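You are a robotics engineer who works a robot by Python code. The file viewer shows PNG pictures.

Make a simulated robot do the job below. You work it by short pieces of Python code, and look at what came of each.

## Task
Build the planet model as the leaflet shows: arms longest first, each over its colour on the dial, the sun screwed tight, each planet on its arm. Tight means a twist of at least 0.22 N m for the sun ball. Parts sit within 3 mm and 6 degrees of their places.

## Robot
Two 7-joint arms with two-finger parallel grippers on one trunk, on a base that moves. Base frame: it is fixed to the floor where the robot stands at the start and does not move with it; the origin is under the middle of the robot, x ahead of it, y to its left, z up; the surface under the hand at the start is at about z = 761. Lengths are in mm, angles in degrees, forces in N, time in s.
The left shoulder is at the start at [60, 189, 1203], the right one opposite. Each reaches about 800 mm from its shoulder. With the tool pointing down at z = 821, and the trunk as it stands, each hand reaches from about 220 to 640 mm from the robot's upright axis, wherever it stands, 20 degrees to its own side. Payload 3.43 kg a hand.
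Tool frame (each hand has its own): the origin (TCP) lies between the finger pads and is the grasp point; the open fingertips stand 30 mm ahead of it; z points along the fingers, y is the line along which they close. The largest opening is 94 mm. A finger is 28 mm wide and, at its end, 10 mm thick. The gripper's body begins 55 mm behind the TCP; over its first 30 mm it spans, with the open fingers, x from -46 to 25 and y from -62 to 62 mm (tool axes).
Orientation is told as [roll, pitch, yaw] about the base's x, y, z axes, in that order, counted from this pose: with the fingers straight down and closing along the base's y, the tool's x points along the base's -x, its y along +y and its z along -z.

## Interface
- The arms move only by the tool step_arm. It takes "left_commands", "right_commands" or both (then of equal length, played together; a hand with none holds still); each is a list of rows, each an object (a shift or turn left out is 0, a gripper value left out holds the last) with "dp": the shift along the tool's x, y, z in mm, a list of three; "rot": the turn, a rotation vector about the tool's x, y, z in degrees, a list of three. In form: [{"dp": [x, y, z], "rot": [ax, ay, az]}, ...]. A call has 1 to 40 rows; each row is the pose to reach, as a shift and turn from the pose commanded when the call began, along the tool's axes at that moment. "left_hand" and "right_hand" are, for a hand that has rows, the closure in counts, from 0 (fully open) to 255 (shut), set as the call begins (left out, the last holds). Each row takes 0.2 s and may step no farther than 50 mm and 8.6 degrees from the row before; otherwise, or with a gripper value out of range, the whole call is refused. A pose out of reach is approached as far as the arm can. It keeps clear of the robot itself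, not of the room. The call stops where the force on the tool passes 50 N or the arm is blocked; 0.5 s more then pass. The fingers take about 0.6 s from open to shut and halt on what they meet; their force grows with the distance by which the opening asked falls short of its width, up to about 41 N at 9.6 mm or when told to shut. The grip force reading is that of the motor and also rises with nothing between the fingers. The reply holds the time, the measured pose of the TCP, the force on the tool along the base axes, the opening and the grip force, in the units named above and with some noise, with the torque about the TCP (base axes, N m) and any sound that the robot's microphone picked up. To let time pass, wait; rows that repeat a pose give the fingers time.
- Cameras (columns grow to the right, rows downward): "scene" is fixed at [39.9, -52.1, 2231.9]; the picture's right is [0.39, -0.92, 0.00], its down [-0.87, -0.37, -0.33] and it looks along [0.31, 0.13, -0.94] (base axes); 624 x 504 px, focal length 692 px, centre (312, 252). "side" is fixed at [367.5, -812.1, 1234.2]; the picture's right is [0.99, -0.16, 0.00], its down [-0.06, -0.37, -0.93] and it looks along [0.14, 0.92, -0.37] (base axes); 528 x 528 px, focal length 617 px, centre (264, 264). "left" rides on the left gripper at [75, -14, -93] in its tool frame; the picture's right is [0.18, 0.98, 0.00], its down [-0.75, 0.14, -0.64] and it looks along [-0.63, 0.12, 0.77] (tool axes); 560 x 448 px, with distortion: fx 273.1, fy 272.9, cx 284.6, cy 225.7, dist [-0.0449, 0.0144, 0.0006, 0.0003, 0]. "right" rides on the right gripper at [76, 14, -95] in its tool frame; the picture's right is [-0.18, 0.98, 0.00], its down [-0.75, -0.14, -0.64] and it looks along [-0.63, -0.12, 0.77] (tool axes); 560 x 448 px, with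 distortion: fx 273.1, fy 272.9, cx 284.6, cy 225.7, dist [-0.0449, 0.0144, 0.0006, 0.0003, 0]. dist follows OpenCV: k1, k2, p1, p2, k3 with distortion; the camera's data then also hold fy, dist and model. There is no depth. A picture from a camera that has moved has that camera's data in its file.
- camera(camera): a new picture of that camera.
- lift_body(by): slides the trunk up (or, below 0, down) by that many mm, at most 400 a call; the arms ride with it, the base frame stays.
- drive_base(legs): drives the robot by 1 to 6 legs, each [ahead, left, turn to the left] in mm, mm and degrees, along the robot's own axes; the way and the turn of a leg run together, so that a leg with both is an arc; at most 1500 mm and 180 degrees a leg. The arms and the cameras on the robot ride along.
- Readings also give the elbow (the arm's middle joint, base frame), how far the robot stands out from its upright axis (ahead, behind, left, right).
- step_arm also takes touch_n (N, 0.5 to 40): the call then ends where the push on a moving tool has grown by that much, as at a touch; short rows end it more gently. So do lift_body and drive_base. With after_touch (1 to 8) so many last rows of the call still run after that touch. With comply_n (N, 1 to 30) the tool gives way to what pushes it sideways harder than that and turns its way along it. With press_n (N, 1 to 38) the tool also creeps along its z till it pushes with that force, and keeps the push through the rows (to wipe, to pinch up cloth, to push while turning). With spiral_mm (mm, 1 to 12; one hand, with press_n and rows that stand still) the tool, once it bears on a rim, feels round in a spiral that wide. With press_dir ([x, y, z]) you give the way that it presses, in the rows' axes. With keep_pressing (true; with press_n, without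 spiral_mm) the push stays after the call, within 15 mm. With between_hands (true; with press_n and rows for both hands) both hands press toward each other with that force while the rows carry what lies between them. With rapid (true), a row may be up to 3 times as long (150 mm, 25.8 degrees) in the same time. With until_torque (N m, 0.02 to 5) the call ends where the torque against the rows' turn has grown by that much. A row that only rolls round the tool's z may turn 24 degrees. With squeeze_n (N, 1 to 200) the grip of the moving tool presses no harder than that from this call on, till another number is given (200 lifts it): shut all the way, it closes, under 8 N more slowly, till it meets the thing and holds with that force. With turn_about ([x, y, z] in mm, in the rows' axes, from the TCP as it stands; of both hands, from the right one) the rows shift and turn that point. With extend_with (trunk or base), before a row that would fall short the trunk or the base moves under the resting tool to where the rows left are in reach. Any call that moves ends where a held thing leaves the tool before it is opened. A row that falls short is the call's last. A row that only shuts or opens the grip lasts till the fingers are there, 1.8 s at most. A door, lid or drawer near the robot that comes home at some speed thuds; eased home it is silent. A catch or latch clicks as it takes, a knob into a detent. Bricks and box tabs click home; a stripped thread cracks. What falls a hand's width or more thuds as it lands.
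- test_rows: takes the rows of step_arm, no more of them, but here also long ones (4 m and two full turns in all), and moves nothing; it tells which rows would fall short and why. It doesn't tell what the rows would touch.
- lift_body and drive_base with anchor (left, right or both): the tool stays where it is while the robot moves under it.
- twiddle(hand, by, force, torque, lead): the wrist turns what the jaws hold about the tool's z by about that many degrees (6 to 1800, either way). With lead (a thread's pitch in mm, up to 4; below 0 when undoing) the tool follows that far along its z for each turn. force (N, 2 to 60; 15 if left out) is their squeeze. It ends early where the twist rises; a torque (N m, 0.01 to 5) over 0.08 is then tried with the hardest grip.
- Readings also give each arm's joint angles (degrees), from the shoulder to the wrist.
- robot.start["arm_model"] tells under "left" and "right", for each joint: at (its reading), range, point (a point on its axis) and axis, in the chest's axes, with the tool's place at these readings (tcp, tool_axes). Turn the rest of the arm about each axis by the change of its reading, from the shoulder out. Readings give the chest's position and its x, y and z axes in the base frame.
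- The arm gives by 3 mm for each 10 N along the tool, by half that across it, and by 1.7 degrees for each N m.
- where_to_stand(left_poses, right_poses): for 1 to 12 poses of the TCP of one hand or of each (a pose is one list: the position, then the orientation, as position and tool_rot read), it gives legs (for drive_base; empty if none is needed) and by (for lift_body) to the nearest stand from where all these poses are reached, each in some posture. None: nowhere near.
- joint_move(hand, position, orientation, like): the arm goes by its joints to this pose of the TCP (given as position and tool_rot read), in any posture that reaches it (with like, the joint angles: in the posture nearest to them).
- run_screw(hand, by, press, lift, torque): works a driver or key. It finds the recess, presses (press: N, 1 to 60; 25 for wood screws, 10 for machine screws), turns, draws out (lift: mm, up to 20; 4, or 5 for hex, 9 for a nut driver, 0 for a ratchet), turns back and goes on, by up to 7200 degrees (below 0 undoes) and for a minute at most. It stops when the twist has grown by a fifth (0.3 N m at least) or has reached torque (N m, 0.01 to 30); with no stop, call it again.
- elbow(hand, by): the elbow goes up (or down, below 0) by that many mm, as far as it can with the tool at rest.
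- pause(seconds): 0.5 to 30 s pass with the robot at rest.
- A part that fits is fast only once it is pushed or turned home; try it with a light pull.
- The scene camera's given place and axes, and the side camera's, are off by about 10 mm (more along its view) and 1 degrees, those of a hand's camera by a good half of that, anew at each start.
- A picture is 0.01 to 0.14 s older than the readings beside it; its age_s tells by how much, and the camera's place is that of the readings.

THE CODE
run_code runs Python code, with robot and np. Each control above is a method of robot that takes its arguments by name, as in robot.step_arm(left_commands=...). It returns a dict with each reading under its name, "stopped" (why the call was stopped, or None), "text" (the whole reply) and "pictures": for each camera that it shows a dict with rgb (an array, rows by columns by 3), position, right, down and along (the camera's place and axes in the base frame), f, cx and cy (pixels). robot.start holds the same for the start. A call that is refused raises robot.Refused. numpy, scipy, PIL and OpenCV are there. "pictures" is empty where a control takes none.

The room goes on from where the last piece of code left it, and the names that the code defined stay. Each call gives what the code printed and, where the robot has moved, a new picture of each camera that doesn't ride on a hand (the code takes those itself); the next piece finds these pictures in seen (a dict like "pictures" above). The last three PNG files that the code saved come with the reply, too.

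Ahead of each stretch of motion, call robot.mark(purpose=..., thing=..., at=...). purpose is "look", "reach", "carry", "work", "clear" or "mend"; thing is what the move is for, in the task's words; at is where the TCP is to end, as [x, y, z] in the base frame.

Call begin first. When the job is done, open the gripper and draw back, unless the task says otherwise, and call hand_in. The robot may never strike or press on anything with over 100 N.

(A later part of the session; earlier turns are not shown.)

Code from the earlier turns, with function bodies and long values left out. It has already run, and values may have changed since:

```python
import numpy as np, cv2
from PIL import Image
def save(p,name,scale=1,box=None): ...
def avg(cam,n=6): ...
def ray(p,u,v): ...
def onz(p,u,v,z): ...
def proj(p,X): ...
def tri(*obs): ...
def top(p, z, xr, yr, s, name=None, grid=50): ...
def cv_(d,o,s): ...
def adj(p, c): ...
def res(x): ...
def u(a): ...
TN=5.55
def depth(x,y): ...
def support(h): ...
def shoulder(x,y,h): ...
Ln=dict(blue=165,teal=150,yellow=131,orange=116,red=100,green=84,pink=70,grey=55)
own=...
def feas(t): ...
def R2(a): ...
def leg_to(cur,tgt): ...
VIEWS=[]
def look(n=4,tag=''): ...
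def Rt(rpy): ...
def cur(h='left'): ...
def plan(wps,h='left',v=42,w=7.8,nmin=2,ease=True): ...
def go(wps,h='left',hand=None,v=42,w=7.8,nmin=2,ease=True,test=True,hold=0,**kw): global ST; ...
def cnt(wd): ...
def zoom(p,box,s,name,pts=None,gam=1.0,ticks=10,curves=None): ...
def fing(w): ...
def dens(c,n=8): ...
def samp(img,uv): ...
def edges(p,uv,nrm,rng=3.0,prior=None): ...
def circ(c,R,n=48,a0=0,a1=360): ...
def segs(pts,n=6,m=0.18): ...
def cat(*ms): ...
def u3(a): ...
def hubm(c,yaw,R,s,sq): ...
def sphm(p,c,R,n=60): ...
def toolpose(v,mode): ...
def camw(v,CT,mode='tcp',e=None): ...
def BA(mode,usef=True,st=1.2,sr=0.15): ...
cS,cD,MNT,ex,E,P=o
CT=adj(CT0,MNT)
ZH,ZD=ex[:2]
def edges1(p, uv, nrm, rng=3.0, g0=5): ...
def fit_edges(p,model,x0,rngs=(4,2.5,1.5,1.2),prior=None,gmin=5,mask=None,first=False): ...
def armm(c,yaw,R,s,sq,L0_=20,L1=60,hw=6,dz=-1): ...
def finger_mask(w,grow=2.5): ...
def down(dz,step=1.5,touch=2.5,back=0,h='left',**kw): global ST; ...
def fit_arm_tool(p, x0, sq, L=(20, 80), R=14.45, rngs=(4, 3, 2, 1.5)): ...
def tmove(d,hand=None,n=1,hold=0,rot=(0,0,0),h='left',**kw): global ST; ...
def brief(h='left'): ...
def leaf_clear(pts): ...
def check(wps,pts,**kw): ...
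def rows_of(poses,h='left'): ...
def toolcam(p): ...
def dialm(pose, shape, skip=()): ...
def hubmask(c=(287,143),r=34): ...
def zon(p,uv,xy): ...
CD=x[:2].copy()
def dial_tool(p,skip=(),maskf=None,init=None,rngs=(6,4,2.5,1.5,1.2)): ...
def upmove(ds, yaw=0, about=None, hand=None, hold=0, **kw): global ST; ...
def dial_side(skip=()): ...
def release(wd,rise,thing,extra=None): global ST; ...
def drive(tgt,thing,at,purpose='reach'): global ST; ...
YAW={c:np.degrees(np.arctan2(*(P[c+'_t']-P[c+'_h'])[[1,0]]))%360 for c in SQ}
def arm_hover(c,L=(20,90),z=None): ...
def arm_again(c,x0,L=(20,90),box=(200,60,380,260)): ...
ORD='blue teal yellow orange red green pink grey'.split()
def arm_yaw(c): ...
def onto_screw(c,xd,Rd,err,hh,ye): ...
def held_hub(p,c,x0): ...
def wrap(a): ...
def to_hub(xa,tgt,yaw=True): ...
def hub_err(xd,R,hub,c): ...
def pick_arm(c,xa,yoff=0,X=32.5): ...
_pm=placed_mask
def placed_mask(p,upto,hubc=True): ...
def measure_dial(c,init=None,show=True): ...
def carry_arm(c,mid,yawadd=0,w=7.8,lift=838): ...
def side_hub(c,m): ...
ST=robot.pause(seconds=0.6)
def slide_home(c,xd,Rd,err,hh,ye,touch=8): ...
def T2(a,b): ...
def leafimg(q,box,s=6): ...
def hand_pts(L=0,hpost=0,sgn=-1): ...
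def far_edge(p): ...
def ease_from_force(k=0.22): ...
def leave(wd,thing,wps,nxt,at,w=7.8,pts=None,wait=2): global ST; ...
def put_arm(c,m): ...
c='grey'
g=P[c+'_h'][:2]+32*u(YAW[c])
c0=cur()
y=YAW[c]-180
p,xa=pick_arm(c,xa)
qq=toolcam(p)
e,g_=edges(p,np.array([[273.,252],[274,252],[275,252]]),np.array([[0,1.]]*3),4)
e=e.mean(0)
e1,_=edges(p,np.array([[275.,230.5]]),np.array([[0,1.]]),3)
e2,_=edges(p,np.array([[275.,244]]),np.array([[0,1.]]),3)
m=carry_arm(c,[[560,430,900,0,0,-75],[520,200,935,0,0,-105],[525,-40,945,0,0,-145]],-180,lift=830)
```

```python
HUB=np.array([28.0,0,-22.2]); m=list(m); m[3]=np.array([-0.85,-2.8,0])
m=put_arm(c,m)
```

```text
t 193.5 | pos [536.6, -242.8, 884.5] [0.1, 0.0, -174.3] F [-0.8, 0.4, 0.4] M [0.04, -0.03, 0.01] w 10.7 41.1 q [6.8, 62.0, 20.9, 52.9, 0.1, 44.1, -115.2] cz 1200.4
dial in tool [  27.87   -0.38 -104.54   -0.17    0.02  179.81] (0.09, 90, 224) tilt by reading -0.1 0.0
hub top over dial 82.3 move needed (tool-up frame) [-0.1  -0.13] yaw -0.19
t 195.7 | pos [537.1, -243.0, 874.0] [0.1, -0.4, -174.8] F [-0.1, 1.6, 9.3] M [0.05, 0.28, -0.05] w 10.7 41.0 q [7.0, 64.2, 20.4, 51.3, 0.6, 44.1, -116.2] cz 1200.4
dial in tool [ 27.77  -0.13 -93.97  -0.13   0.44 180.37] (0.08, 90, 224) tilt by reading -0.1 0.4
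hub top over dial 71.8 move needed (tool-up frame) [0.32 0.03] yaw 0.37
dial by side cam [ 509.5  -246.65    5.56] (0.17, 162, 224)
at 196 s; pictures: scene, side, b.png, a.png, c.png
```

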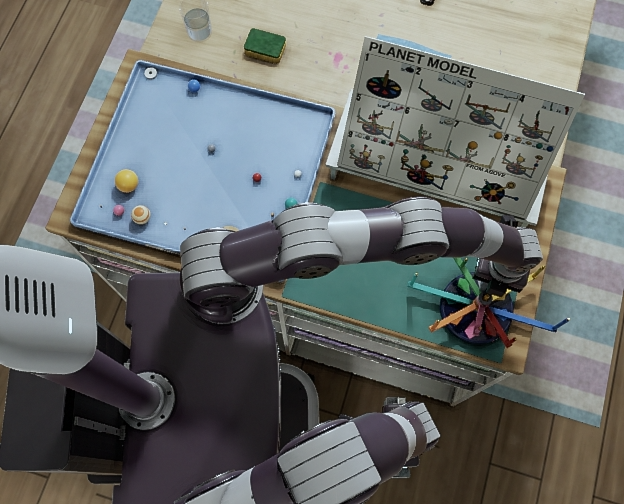

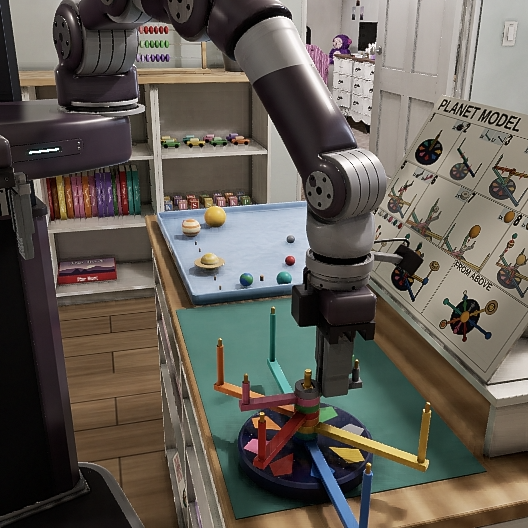

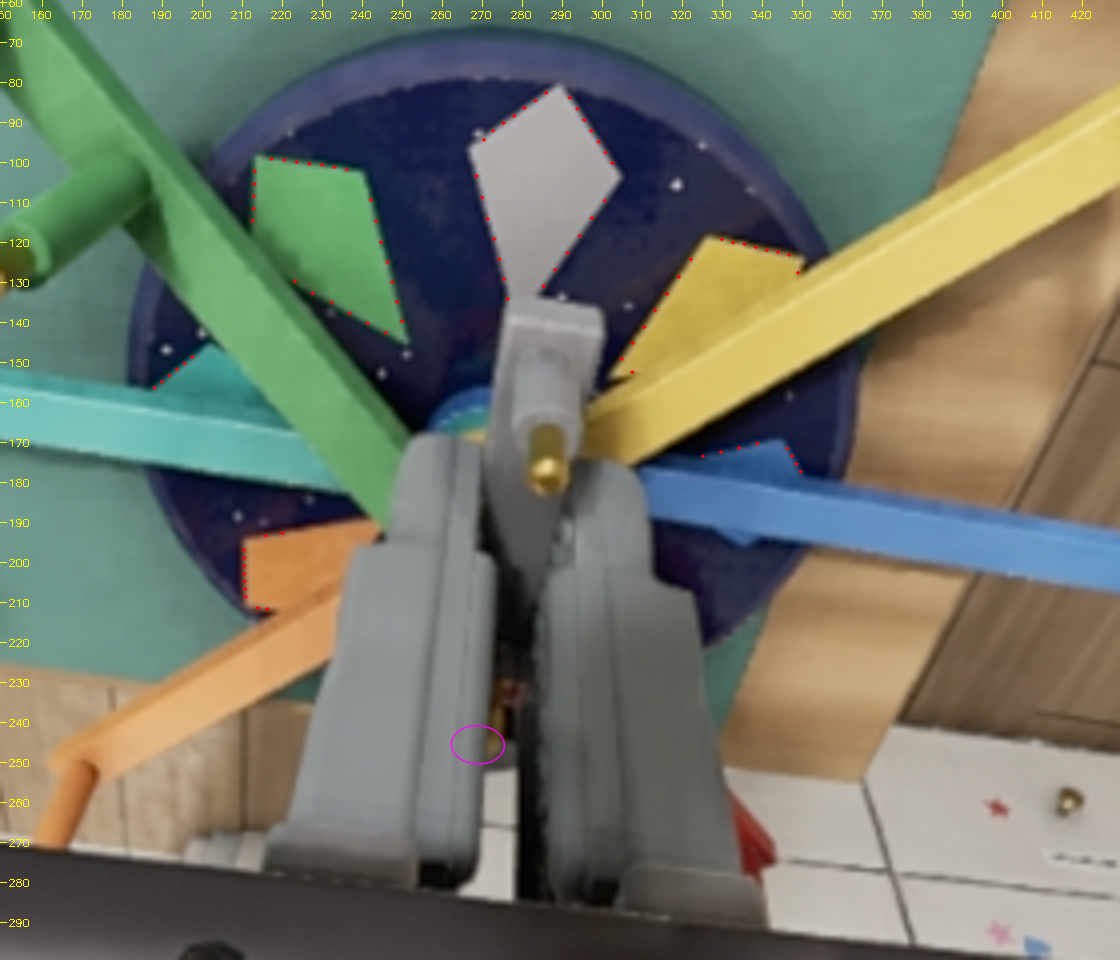

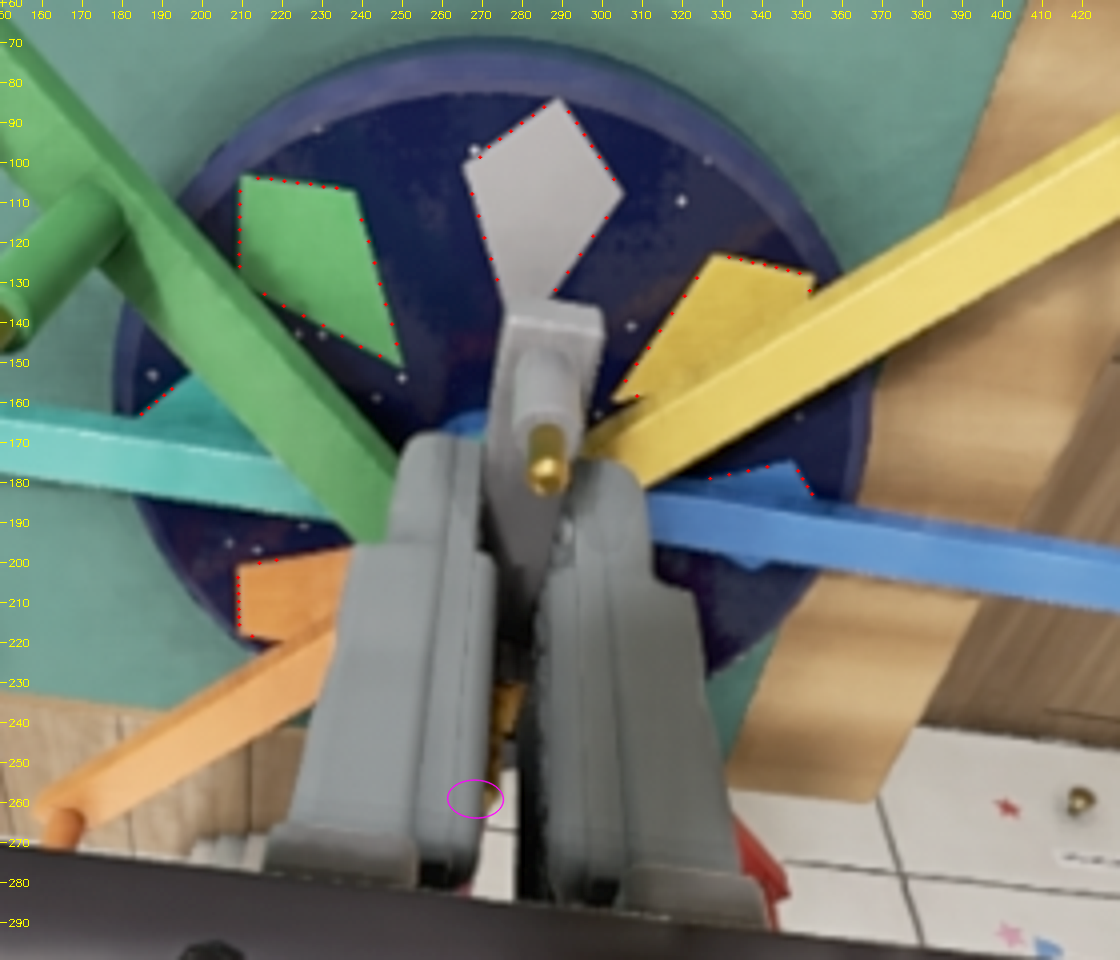

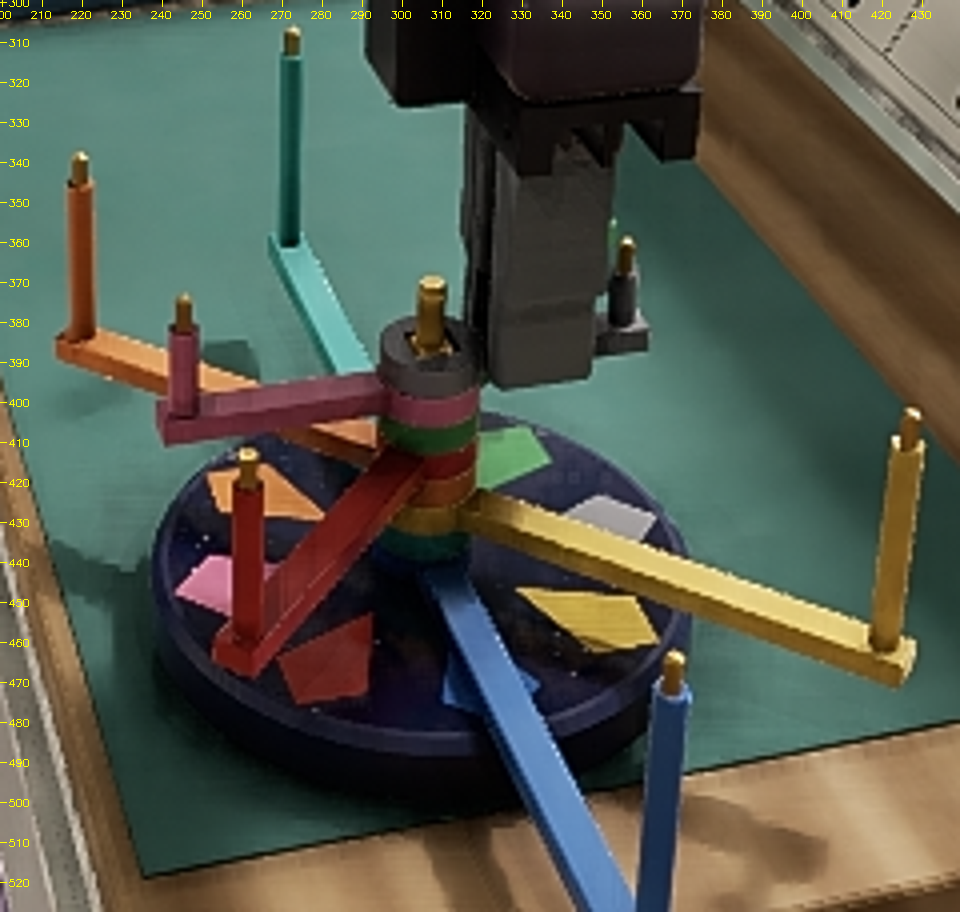

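```python
import itertools
Ln.update(grey=56,pink=69,green=84.6,red=100,orange=116,yellow=132,teal=150,blue=165)
def pin_xy(b): c=own[b]; return CD+(113 if b=='moon' else Ln[c])*u(arm_yaw(c))
st=[]
for h in (-84.5,-78,-72,-66,-60,-54,-48,-42):
    for y in range(-100,580,20):
        for m_ in (29,60):
            st.append(((398-0.097*y)-(support(h)+m_)/np.cos(np.radians(TN)),y,h))
st=np.array(st); sh=np.array([shoulder(*s) for s in st])
def feas(t):
    d=t[1]-sh; r=np.hypot(*d.T); j1=np.degrees(np.arctan2(d[:,1],d[:,0]))-st[:,2]
    return (r<=t[2])&(r>=240)&(j1<=124)&(j1>=-8)
Dm=np.hypot(st[:,None,0]-st[None,:,0],st[:,None,1]-st[None,:,1])+4*abs(st[:,None,2]-st[None,:,2]); Dm=Dm+300*(Dm>0)
def dp(order,show=False):
    tasks=[('collar pick',P['collar'][:2],538),('collar place',CD,530),('sun pick',P['sun'][:2],535),('sun place',CD,515)]
    for b in order: tasks+=[(b+' pick',P[b][:2],538),(b+' place',pin_xy(b),530)]
    s0=np.array(ST['robot x, y, heading']); c=np.hypot(*(st[:,:2]-s0[:2]).T)+4*abs(st[:,2]-s0[2]); back=[]
    for i,t in enumerate(tasks):
        if i:
            ok=np.where(c<1e8)[0]; M=c[ok,None]+Dm[ok]; back.append(ok[M.argmin(0)]); c=M.min(0)
        c=np.where(feas(t),c,1e9)
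    if show:
        k=c.argmin(); seq=[k]
        for b in back[::-1]: k=b[k]; seq.append(k)
        for t,k in zip(tasks,seq[::-1]):
            d=t[1]-sh[k]; print(t[0].ljust(14),st[k].round(0),np.hypot(*d).round(),(np.degrees(np.arctan2(d[1],d[0]))-st[k,2]).round())
    return c.min()
o9=['moon','mercury','venus','earth','mars']
r8=sorted((dp(list(o)+o9),o) for o in itertools.permutations(['jupiter','saturn','uranus','neptune'])); print(r8[:3],dp(['jupiter','saturn','uranus','neptune']+o9))
dp(['jupiter','saturn','uranus','neptune']+o9,True)
```

```text
[(np.float64(2558.364338223724), ('jupiter', 'neptune', 'saturn', 'uranus')), (np.float64(2558.364338223724), ('jupiter', 'neptune', 'uranus', 'saturn')), (np.float64(2558.364338223724), ('jupiter', 'uranus', 'neptune', 'saturn'))] 2976.1995131651342
collar pick    [ 45. 500. -66.] 536.0 82.0
collar place   [ 39. 140. -60.] 512.0 3.0
sun pick       [ 39. 140. -60.] 467.0 119.0
sun place      [ 39. 140. -60.] 512.0 3.0
jupiter pick   [ 39. 140. -60.] 379.0 121.0
jupiter place  [ 39. 140. -60.] 403.0 -2.0
saturn pick    [ 39. 140. -60.] 246.0 92.0
saturn place   [109. 120. -78.] 530.0 23.0
uranus pick    [109. 120. -78.] 292.0 101.0
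uranus place   [109. 120. -78.] 275.0 32.0
neptune pick   [ 89. 320. -78.] 538.0 106.0
neptune place  [100.  60. -72.] 525.0 8.0
moon pick      [100.  60. -72.] 392.0 98.0
moon place     [100.  60. -72.] 361.0 34.0
mercury pick   [100.  60. -72.] 507.0 121.0
mercury place  [100.  60. -72.] 405.0 24.0
venus pick     [ 44.  20. -54.] 518.0 124.0
venus place    [ 44.  20. -54.] 396.0 -4.0
earth pick     [ 44.  20. -54.] 310.0 82.0
earth place    [ 44.  20. -54.] 425.0 16.0
mars pick      [ 44.  20. -54.] 440.0 86.0
mars place     [ 44.  20. -54.] 460.0 -8.0
at 196 s; pictures: none, as the robot has not moved
```

```python
def release(wd,z,thing,wait=2,v=36):
    global ST
    c0=cur(); robot.mark(purpose='clear',thing=thing,at=[float(c0[0]),float(c0[1]),float(z)])
    c1=c0.copy(); c1[2]+=max(0,ST['left_force'][2]-1.5)*0.3
    ST=robot.step_arm(left_commands=rows_of([c1]*wait+list(plan([[c0[0],c0[1],z,0,0,c0[5]]],v=v))),left_hand=cnt(wd)); brief()
release(30,935,'grey arm')
p=look(tag='arms_done'); save(p,'b.png',2)
gc=P['collar'][:2]-2*u(8)
drive((47,497,-66),'collar',[*gc,796])
wps=[[560,380,935,0,0,-90],[700,620,890,0,0,-10],[*gc,840,0,0,8]]
assert check(wps,hand_pts(),w=8.2)>22
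go(wps,hand=cnt(42),w=8.2)
p=look(tag='collar_hover'); save(p,'l.png',2); zoom(p,(180,100,400,300),5,'a.png');
```

```text
t 197.4 | pos [537.1, -242.1, 931.7] [-0.1, 0.0, -175.1] F [-0.1, 0.0, 0.2] M [0.0, -0.01, -0.01] w 29.9 0.2 q [6.9, 55.6, 20.5, 56.4, -0.1, 47.4, -115.6] cz 1201.1
leg [-299.4  105.1    0.3] clearance 27.6
t 199.9 | pos [514.3, 74.3, 932.6] [0.0, 0.0, -175.0] F [0.4, -0.4, 0.5] M [-0.01, 0.03, 0.02] w 29.9 0.0 q [7.0, 55.6, 20.5, 56.4, -0.1, 47.4, -115.7] cz 1201.1
[50.6, 496.1, -66.0] shoulder [245.8  518.42]
rows 25 leaflet clearance 92 at [ 531.77  253.41  934.8     0.      0.   -127.05] radius 341.0 530.0
t 205.9 | pos [751.4, 669.5, 839.3] [0.1, 0.0, 7.9] F [0.0, 0.4, 0.3] M [0.03, 0.03, 0.01] w 41.9 0.1 q [82.7, 72.3, 17.9, 45.2, -0.2, 44.5, -8.6] cz 1202.0
at 206 s; pictures: scene, side, b.png, l.png, a.png
```

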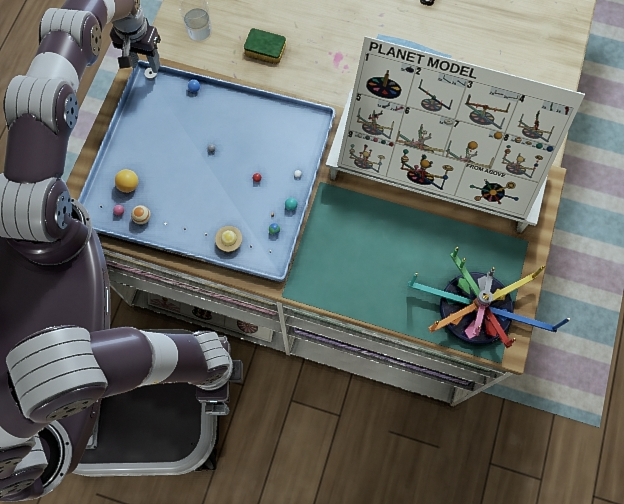

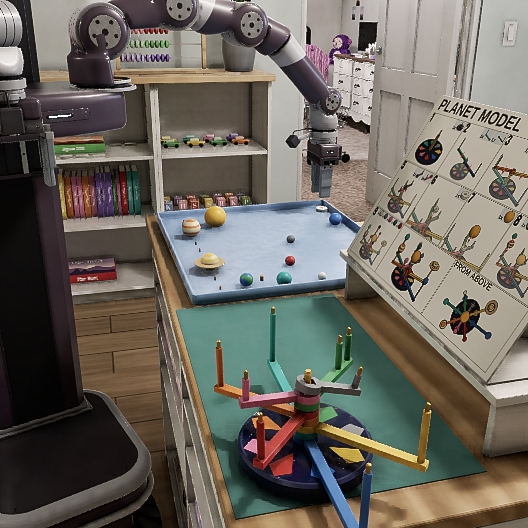

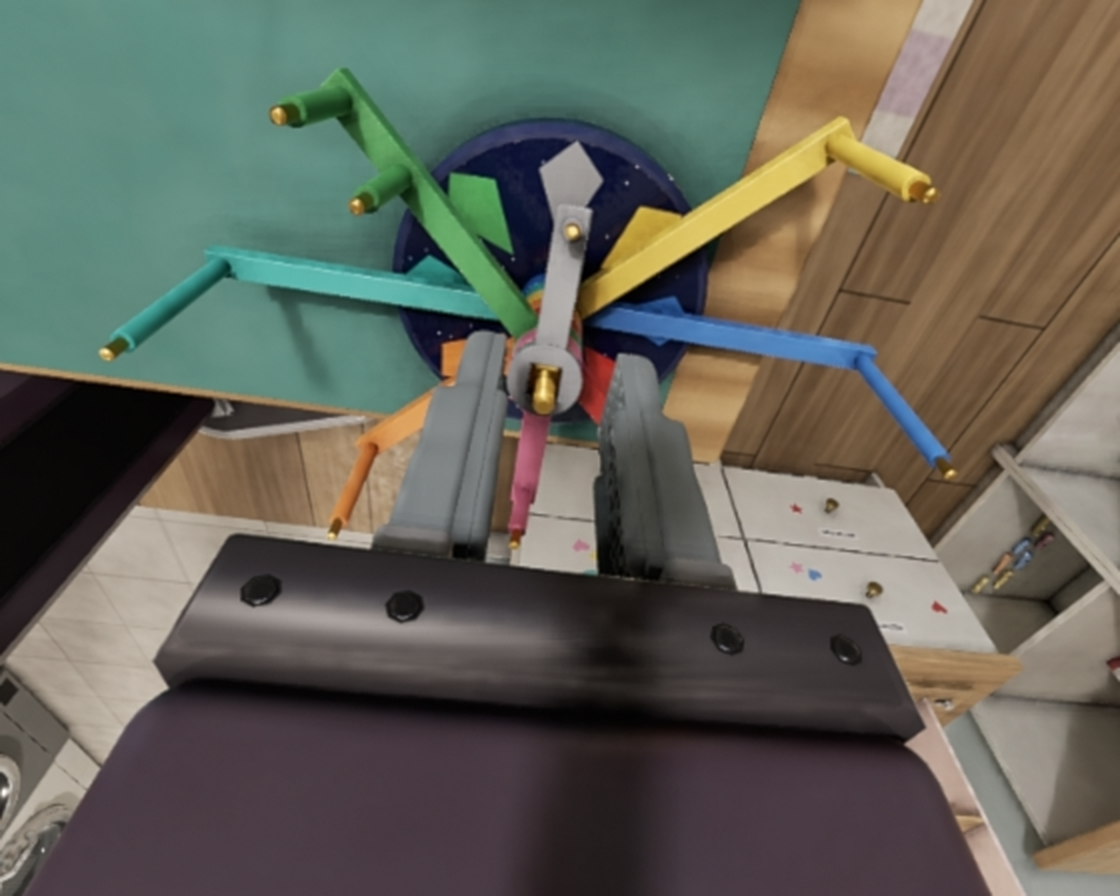

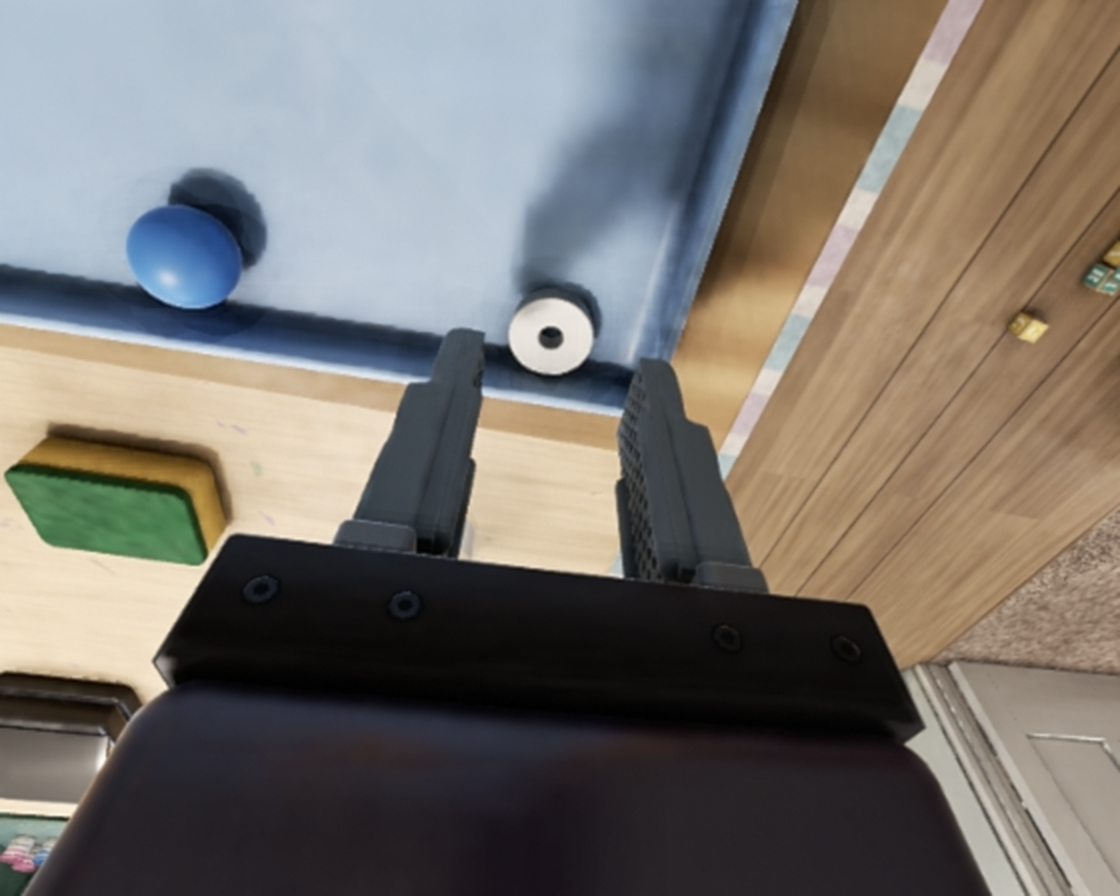

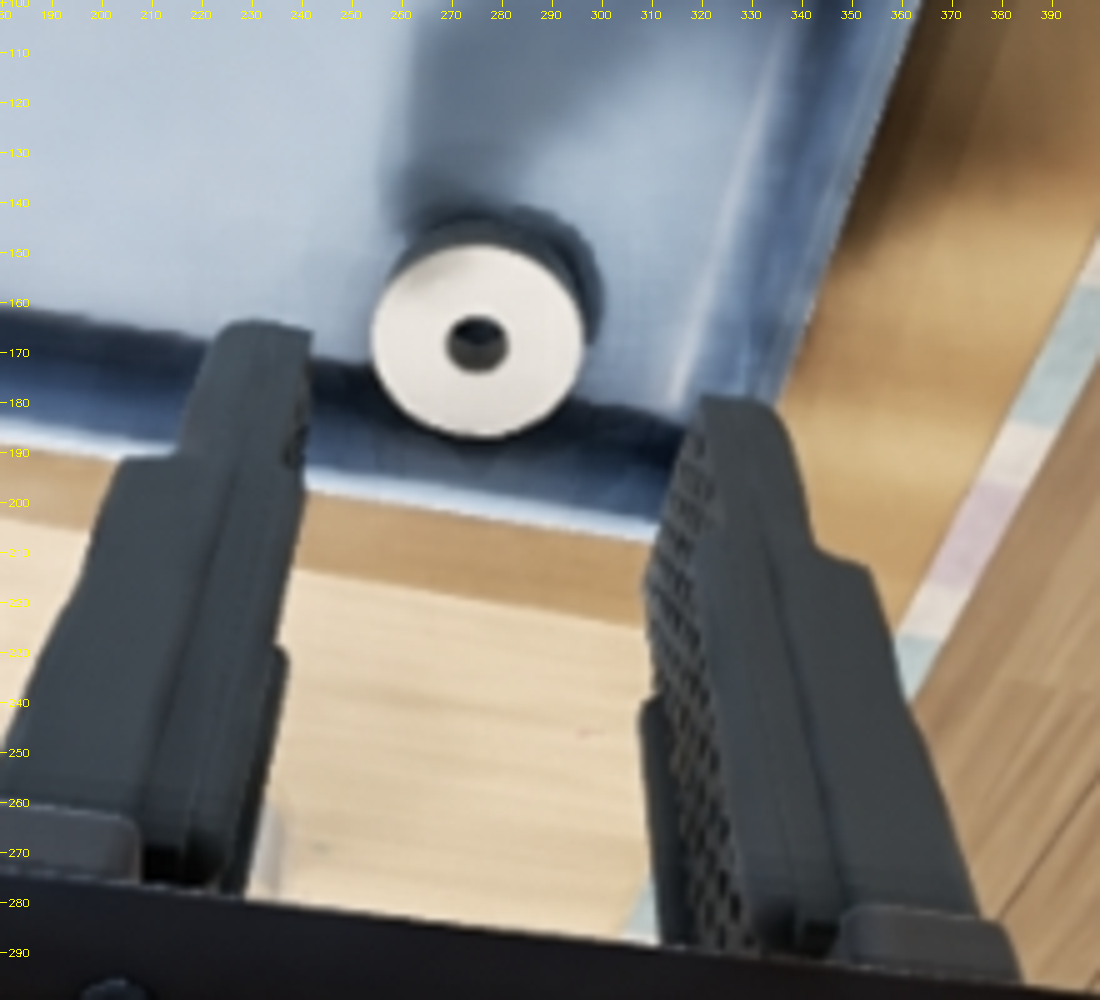

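```python
def colm(c,R,r):
    a,b=circ(c,r,24); return cat(circ(c,R,48),(a,2*a-b))
qq=toolcam(p)
for Z in(-66,-68,-70):
    c0=onz(qq,275,167.7,Z)
    x,e,inf=fit_edges(qq,lambda x:colm(np.r_[x[:2],Z],x[2],x[3]),[*c0[:2],15,4.5],rngs=(3,2,1.5),first=True); print(Z,x,inf)
print('far rim inner',[onz(qq,*uv,-58.5) for uv in[(245,193.5),(305,203)]],'left rim inner',[onz(qq,*uv,-58.5) for uv in[(352,110),(333,170)]])
# size from earlier views
for v in (VIEWS[3],VIEWS[4]):
    q=camw(v,CT); uv=proj(q,P['collar']); c0=onz(q,*uv,771.7)
    x,e,inf=fit_edges(q,lambda x:colm(np.r_[x[:2],771.7],x[2],x[3]),[*c0[:2],15,4.5],rngs=(3,2,1.5),first=True,mask=finger_mask(v['w'])); print(x,inf)
# thickness: near side bottom edge
e1,_=edges(p,np.array([[277.,142.5]]),np.array([[0,1.]]),2); print(e1,[onz(qq,*e1[0],Z) for Z in(-74,-76,-78)])
```

```text
-66 [ 3.8  -1.53 14.62  4.28] (0.08, 72, 72)
-68 [ 4.86 -1.41 14.79  4.33] (0.08, 72, 72)
-70 [ 5.92 -1.28 14.96  4.38] (0.08, 72, 72)
far rim inner [array([ 22.96, -19.77, -58.5 ]), array([ 23.42,  23.9 , -58.5 ])] left rim inner [array([-45.61,  35.8 , -58.5 ]), array([ -6.1 ,  36.18, -58.5 ])]
[756.02 669.91  14.72   4.  ] (0.08, 72, 72)
[755.25 671.49  14.79   3.95] (0.09, 29, 72)
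[[277.   141.05]] [array([-12.79,  -3.01, -74.  ]), array([-11.96,  -2.91, -76.  ]), array([-11.13,  -2.81, -78.  ])]
at 206 s; pictures: none, as the robot has not moved
```

```python
def descend(d,touch=3,hand=None,yaw=0):
    D=-d[2]; fr=np.r_[np.linspace(4,D-8,max(2,int(np.ceil((D-12)/5))+1)),D-4.5,D-2,D]/D if D>14 else np.linspace(0,1,5)[1:]
    return upmove([np.array(d)*[min(1,3*s),min(1,3*s),s] for s in fr],yaw=[yaw*min(1,3*s) for s in fr],touch_n=touch,hand=hand)
descend([4.9-2.0,-1.4,-44.0],hand=cnt(38))
p=look(tag='collar_low'); qq=toolcam(p)
def fit_collar(p,x0):
    x,e,inf=fit_edges(toolcam(p),lambda x:colm(x[:3],14.75,4.3),x0,rngs=(5,3,2,1.5),first=False,mask=finger_mask(p['w'],1.5),prior=lambda x:[(x[2]-x0[2])/1.5])
    x,e,inf=fit_edges(toolcam(p),lambda x:colm(x[:3],14.75,4.3),x,rngs=(2,1.5),first=True,mask=finger_mask(p['w'],1.5),prior=lambda x:[(x[2]-x0[2])/1.5])
    print('collar',x,inf); zoom(p,(210,130,360,270),6,'a.png',pts=e); return x
xc=fit_collar(p,[2,0,-24])
```

```text
t 208.4 | pos [756.4, 668.2, 797.2] [0.1, 0.1, 7.9] F [0.0, -0.5, 1.4] M [-0.03, -0.01, -0.01] w 37.7 0.2 q [82.5, 83.0, 13.9, 37.5, -0.2, 45.7, -8.4] cz 1202.1
collar [  0.84   0.05 -24.4 ] (0.11, 65, 72)
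at 208 s; pictures: scene, side, a.png
```

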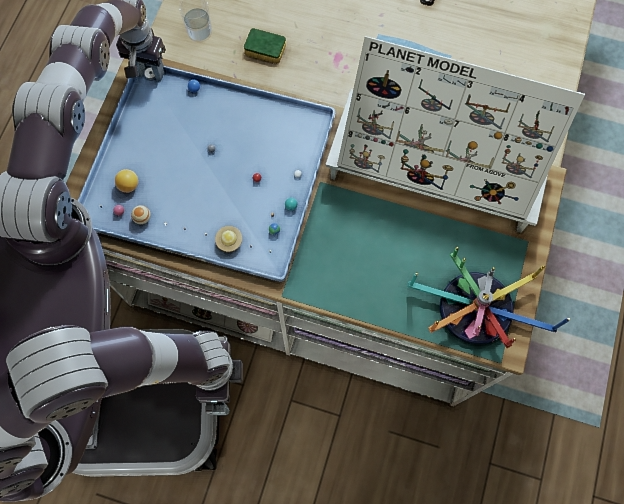

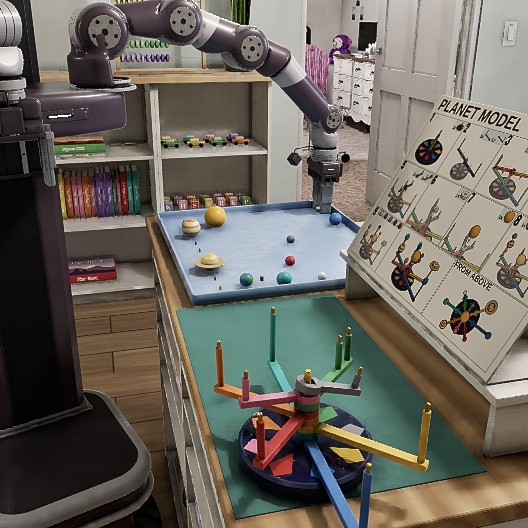

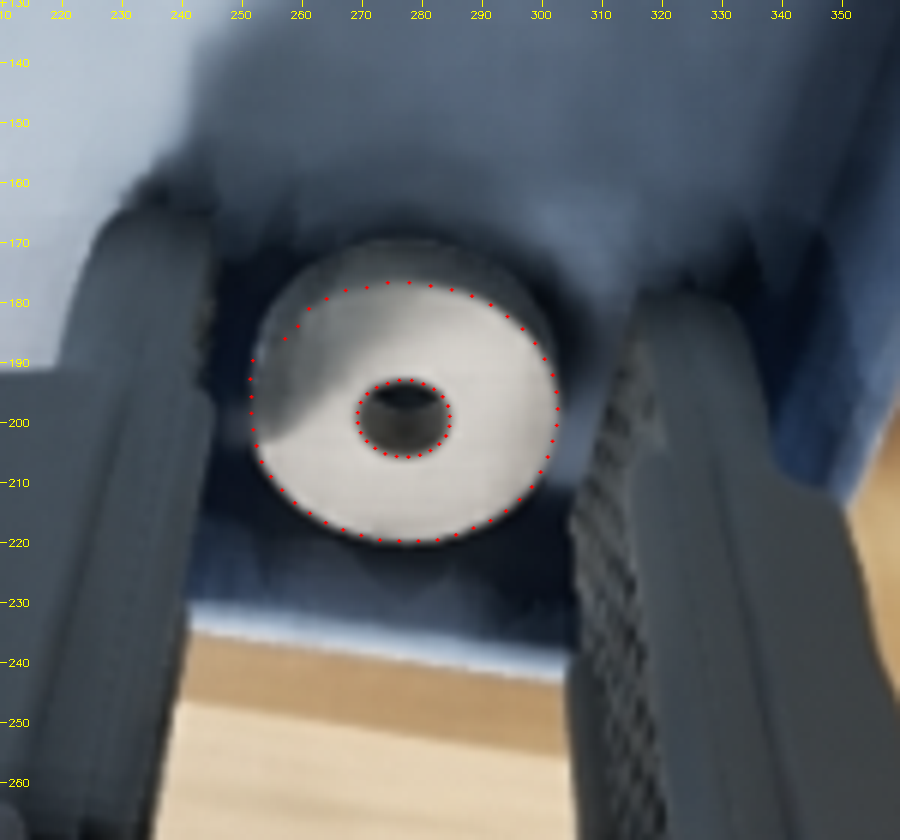

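```python
upmove([[0,0,0]],hand=255,hold=3)
p=look(tag='collar_held'); xc=fit_collar(p,xc); Image.open('a.png').save('b.png')
c0=cur()
robot.mark(purpose='carry',thing='collar',at=[float(CD[0]),float(CD[1]),887.])
wps=[[c0[0]-1,c0[1],825,0,0,8],[690,610,900,0,0,-5],[540,330,945,0,0,-35]]
assert check(wps,hand_pts())>22
go(wps)
p=look(tag='collar_lifted'); xc=fit_collar(p,xc)
```

```text
t 210.0 | pos [756.7, 667.8, 797.3] [0.1, 0.4, 8.4] F [0.8, -0.5, 1.3] M [-0.01, -0.02, -0.01] w 27.4 41.4 q [82.5, 83.1, 13.8, 37.4, -0.2, 45.8, -7.9] cz 1202.0
collar [  0.52   0.14 -24.07] (0.1, 49, 72)
rows 14 leaflet clearance 135 at [544.24 342.2  944.94   0.     0.   -34.14] radius 342.0 532.0
t 213.2 | pos [534.2, 330.1, 941.0] [0.2, -0.5, -35.0] F [0.8, -0.7, -0.4] M [-0.01, -0.02, -0.01] w 27.4 41.4 q [32.9, 21.2, 42.2, 96.8, -0.9, 19.3, -1.0] cz 1200.4
collar [  1.55   0.34 -25.57] (0.21, 42, 72)
at 213 s; pictures: scene, side, b.png, a.png
```

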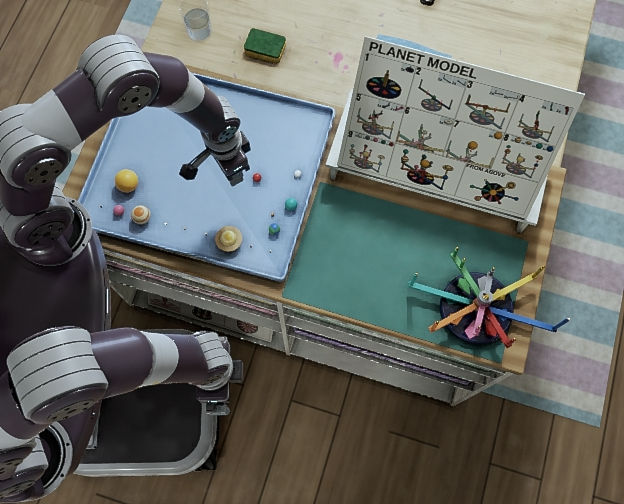

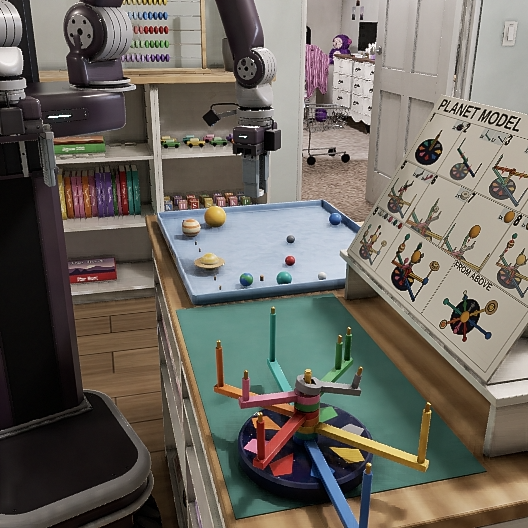

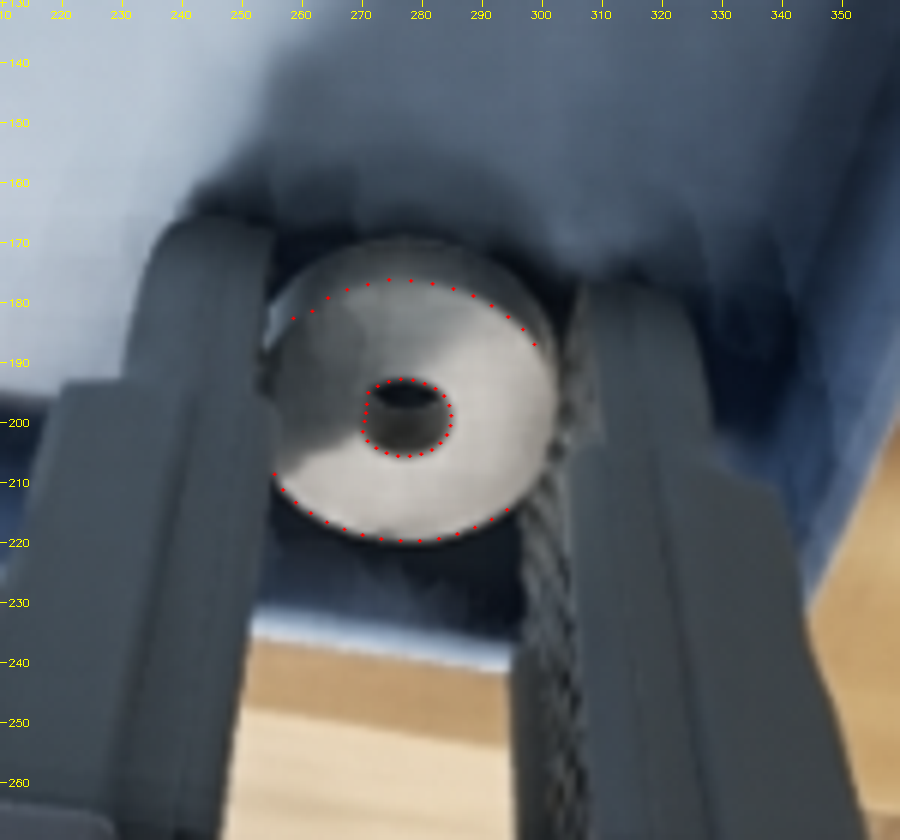

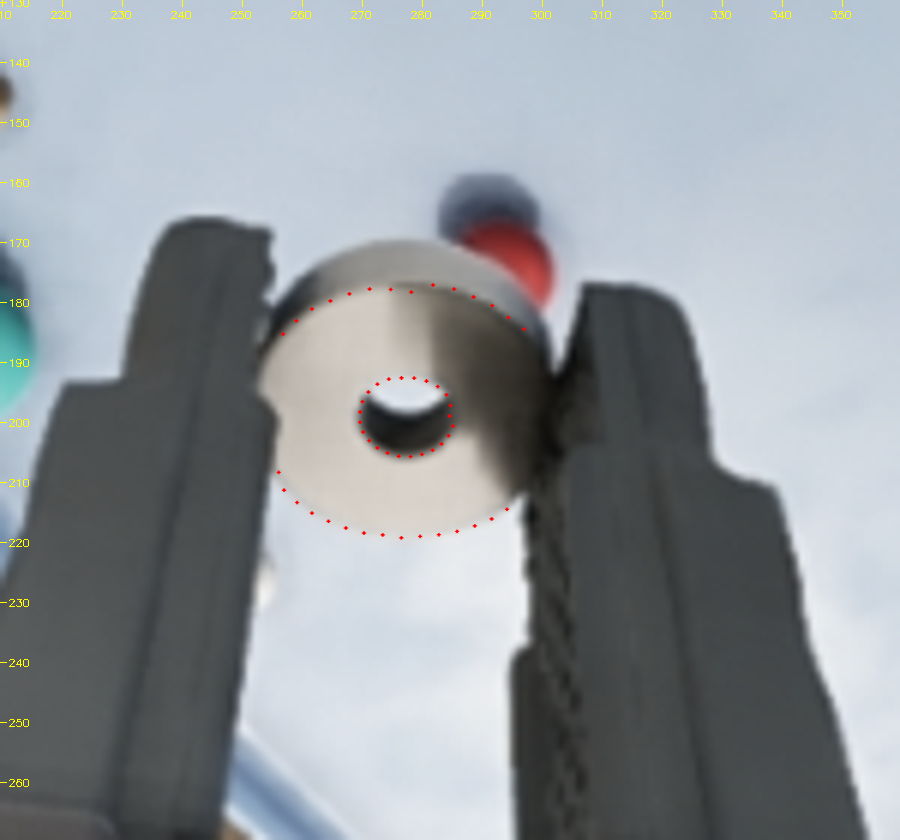

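```python
COL=np.array([0.3,0.12,-23.8]); REV=0
drive((42,140,-60),'collar',[*CD,887],purpose='carry')
wps=[[*CD,925,0,0,5.5]]
assert check(wps,hand_pts())>22
go(wps)
def model_mask(p,extra=None):
    f0=_pm(p,8,False); q=camw(p,CT); im=np.zeros((448,560),np.uint8)
    pts=np.r_[circ(np.r_[CD,ZD],16,16)[0],circ(np.r_[CD,ZD+80],16,16)[0]]
    cv2.fillConvexPoly(im,cv2.convexHull(np.round(np.clip(proj(q,pts),-2000,2000)).astype(np.int32)),1)
    if extra is not None: cv2.circle(im,(int(extra[0]),int(extra[1])),int(extra[2]),1,-1)
    return lambda uv:f0(uv)&(im[np.clip(np.round(uv[:,1]).astype(int),0,447),np.clip(np.round(uv[:,0]).astype(int),0,559)]==0)
def dial_now(tag,held,rad,init=None):
    p=look(tag=tag); qq=toolcam(p); c_=proj(qq,held)
    xd,Rd,e=dial_tool(p,maskf=model_mask(p,[*c_,rad]),init=init,rngs=(7,4,2.5,1.5,1.2)); p['xd']=xd
    v=Rd.T@(held-xd[:3]); err=-(Rd@np.r_[v[:2],0]); print('held over dial %.1f'%v[2],'move needed',err[:2])
    zoom(p,(140,20,420,280),4,'a.png',pts=e,curves=[proj(qq,xd[:3]+(circ(np.array([0,0,90.5]),4,40,0,369)[0])@Rd.T)],gam=0.8)
    return p,xd,Rd,err,v[2]
p,xd,Rd,err,hh=dial_now('collar_over',COL,30)
d,_=dial_side(); zoom(d,(250,310,370,450),7,'c.png');
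```

```text
leg [ 313.4 -169.4    6. ] clearance 24.1
t 216.1 | pos [534.7, 30.5, 940.1] [0.2, -0.5, -29.5] F [-0.4, -0.6, 0.1] M [0.0, 0.02, 0.03] w 27.4 40.7 q [33.0, 21.2, 42.2, 96.8, -0.8, 19.2, -1.1] cz 1201.1
[40.5, 146.0, -60.6] shoulder [232.73 186.59]
rows 9 leaflet clearance 118 at [533.52  17.55 939.39   0.19  -0.48 -27.86] radius 345.0 514.0
t 219.0 | pos [509.1, -245.5, 926.3] [0.0, 0.0, 5.6] F [-0.3, -0.4, -0.5] M [-0.01, 0.05, -0.03] w 27.4 40.3 q [3.1, 55.5, 21.6, 56.4, -0.1, 46.4, 63.0] cz 1201.5
dial in tool [  -0.96    1.22 -145.29    0.02   -0.04   -0.15] (0.13, 67, 224) tilt by reading -0.0 0.0
held over dial 121.5 move needed [-1.34  1.07]
dial by side cam [ 509.51 -246.67    5.56] (0.15, 164, 224)
at 219 s; pictures: scene, side, a.png, c.png
```

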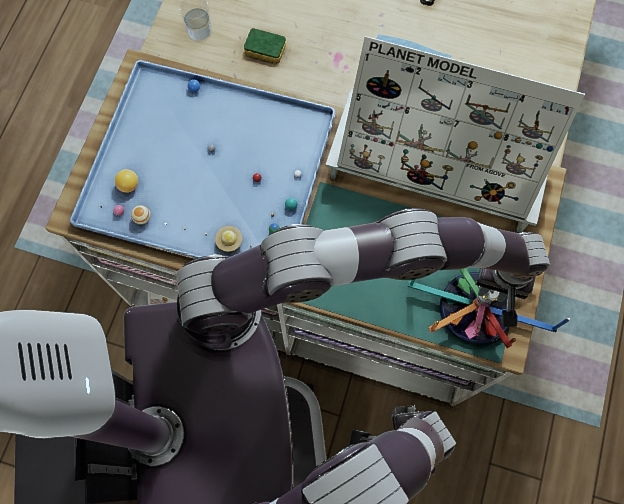

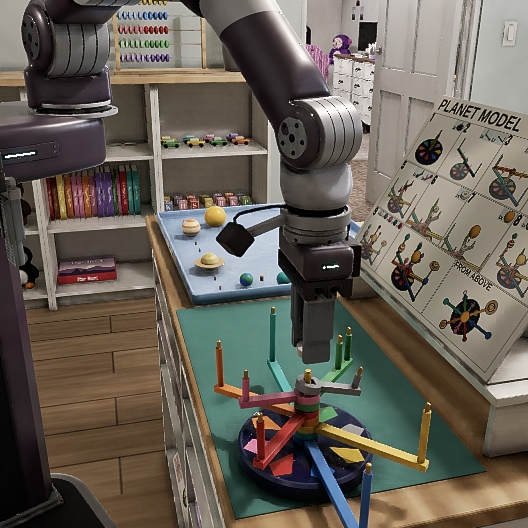

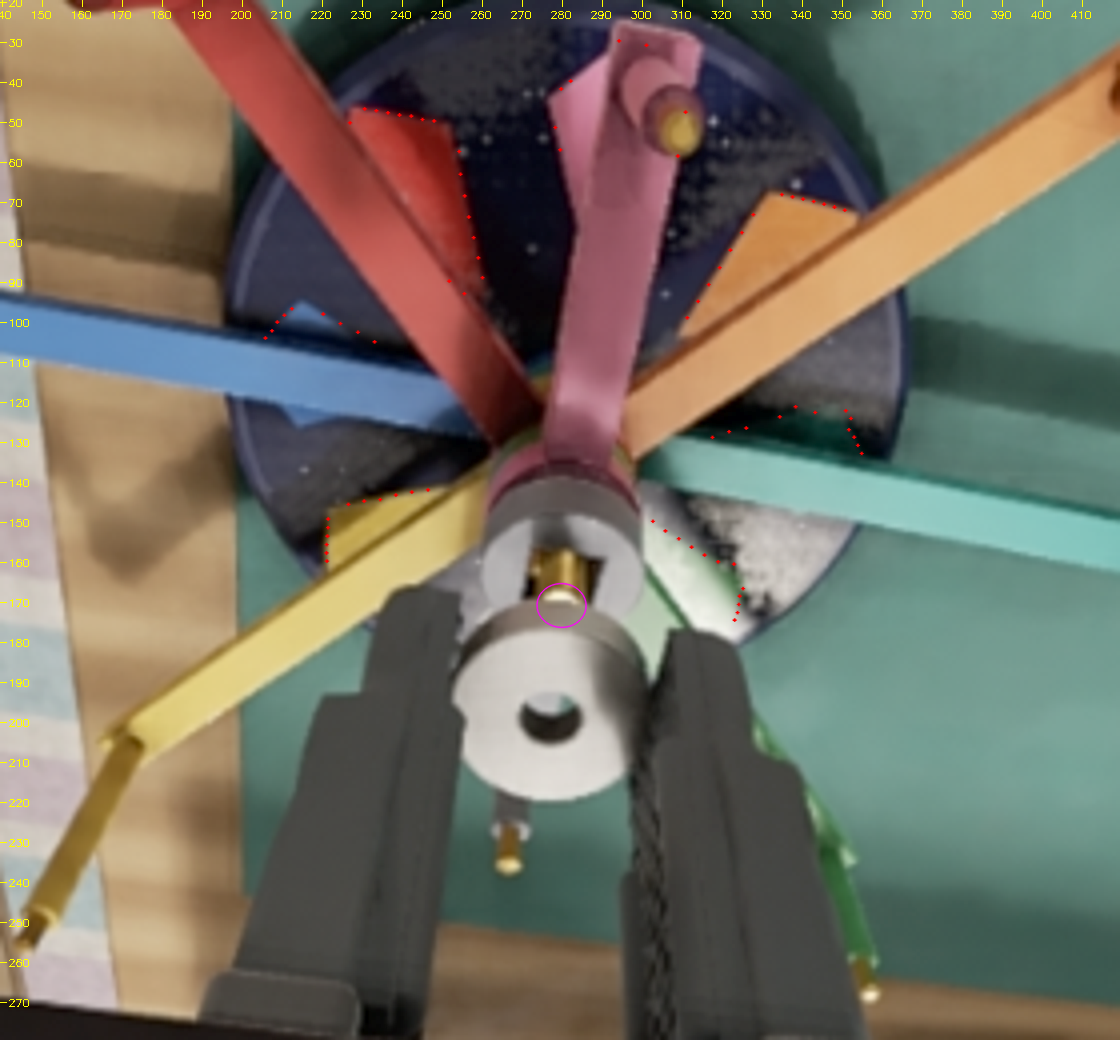

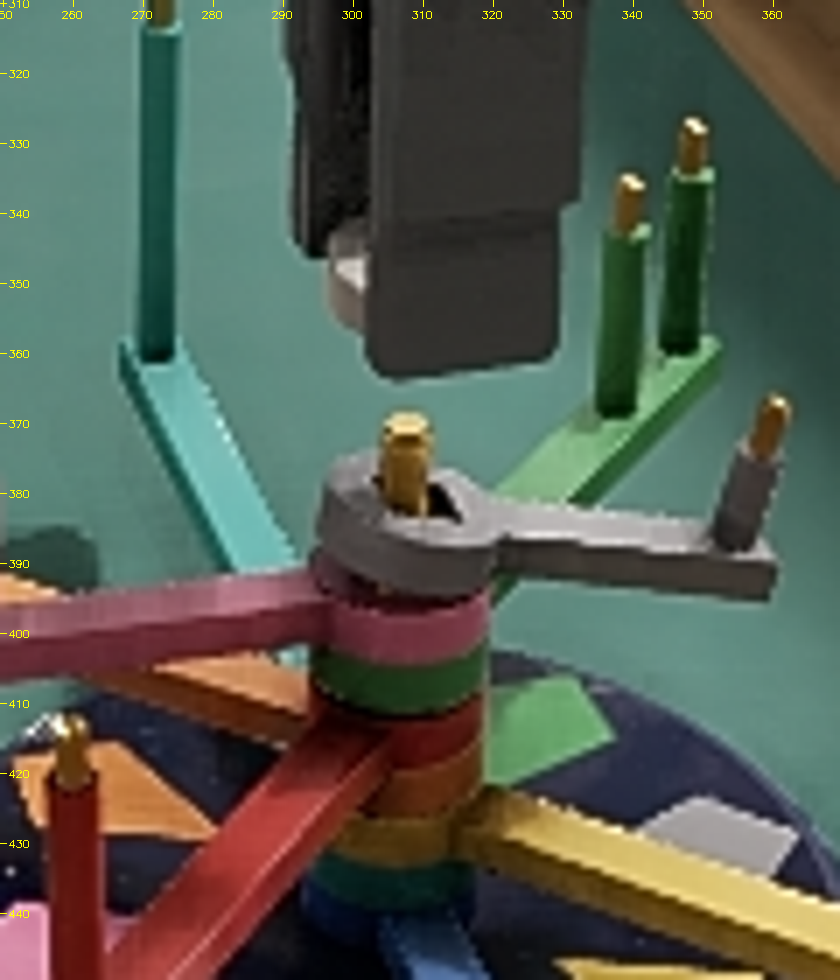

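```python
ax=Rd@[0,0,-1.]; D=hh-7.5-93.5
upmove([err*0.8*min(1,(i+1)/2)+ax*D*s for i,s in enumerate([.15,.45,.75,.93,1])])
p,xd,Rd,err,hh=dial_now('collar_low',COL,30,init=np.r_[xd[:3]-err-ax*D,0,0,xd[5]])
d,_=dial_side(); zoom(d,(270,330,350,420),10,'c.png');
```

```text
t 220.3 | pos [509.8, -246.7, 904.7] [0.0, -0.1, 5.6] F [-0.1, -0.3, 0.4] M [0.01, -0.02, -0.03] w 27.4 40.9 q [3.1, 58.3, 21.8, 54.9, -0.1, 44.8, 63.0] cz 1201.5
dial in tool [  -1.11    0.85 -123.85   -0.03    0.05   -0.2 ] (0.09, 68, 224) tilt by reading -0.0 0.1
held over dial 100.1 move needed [-1.32  0.79]
dial by side cam [ 509.52 -246.68    5.56] (0.14, 164, 224)
at 220 s; pictures: scene, side, a.png, c.png
```

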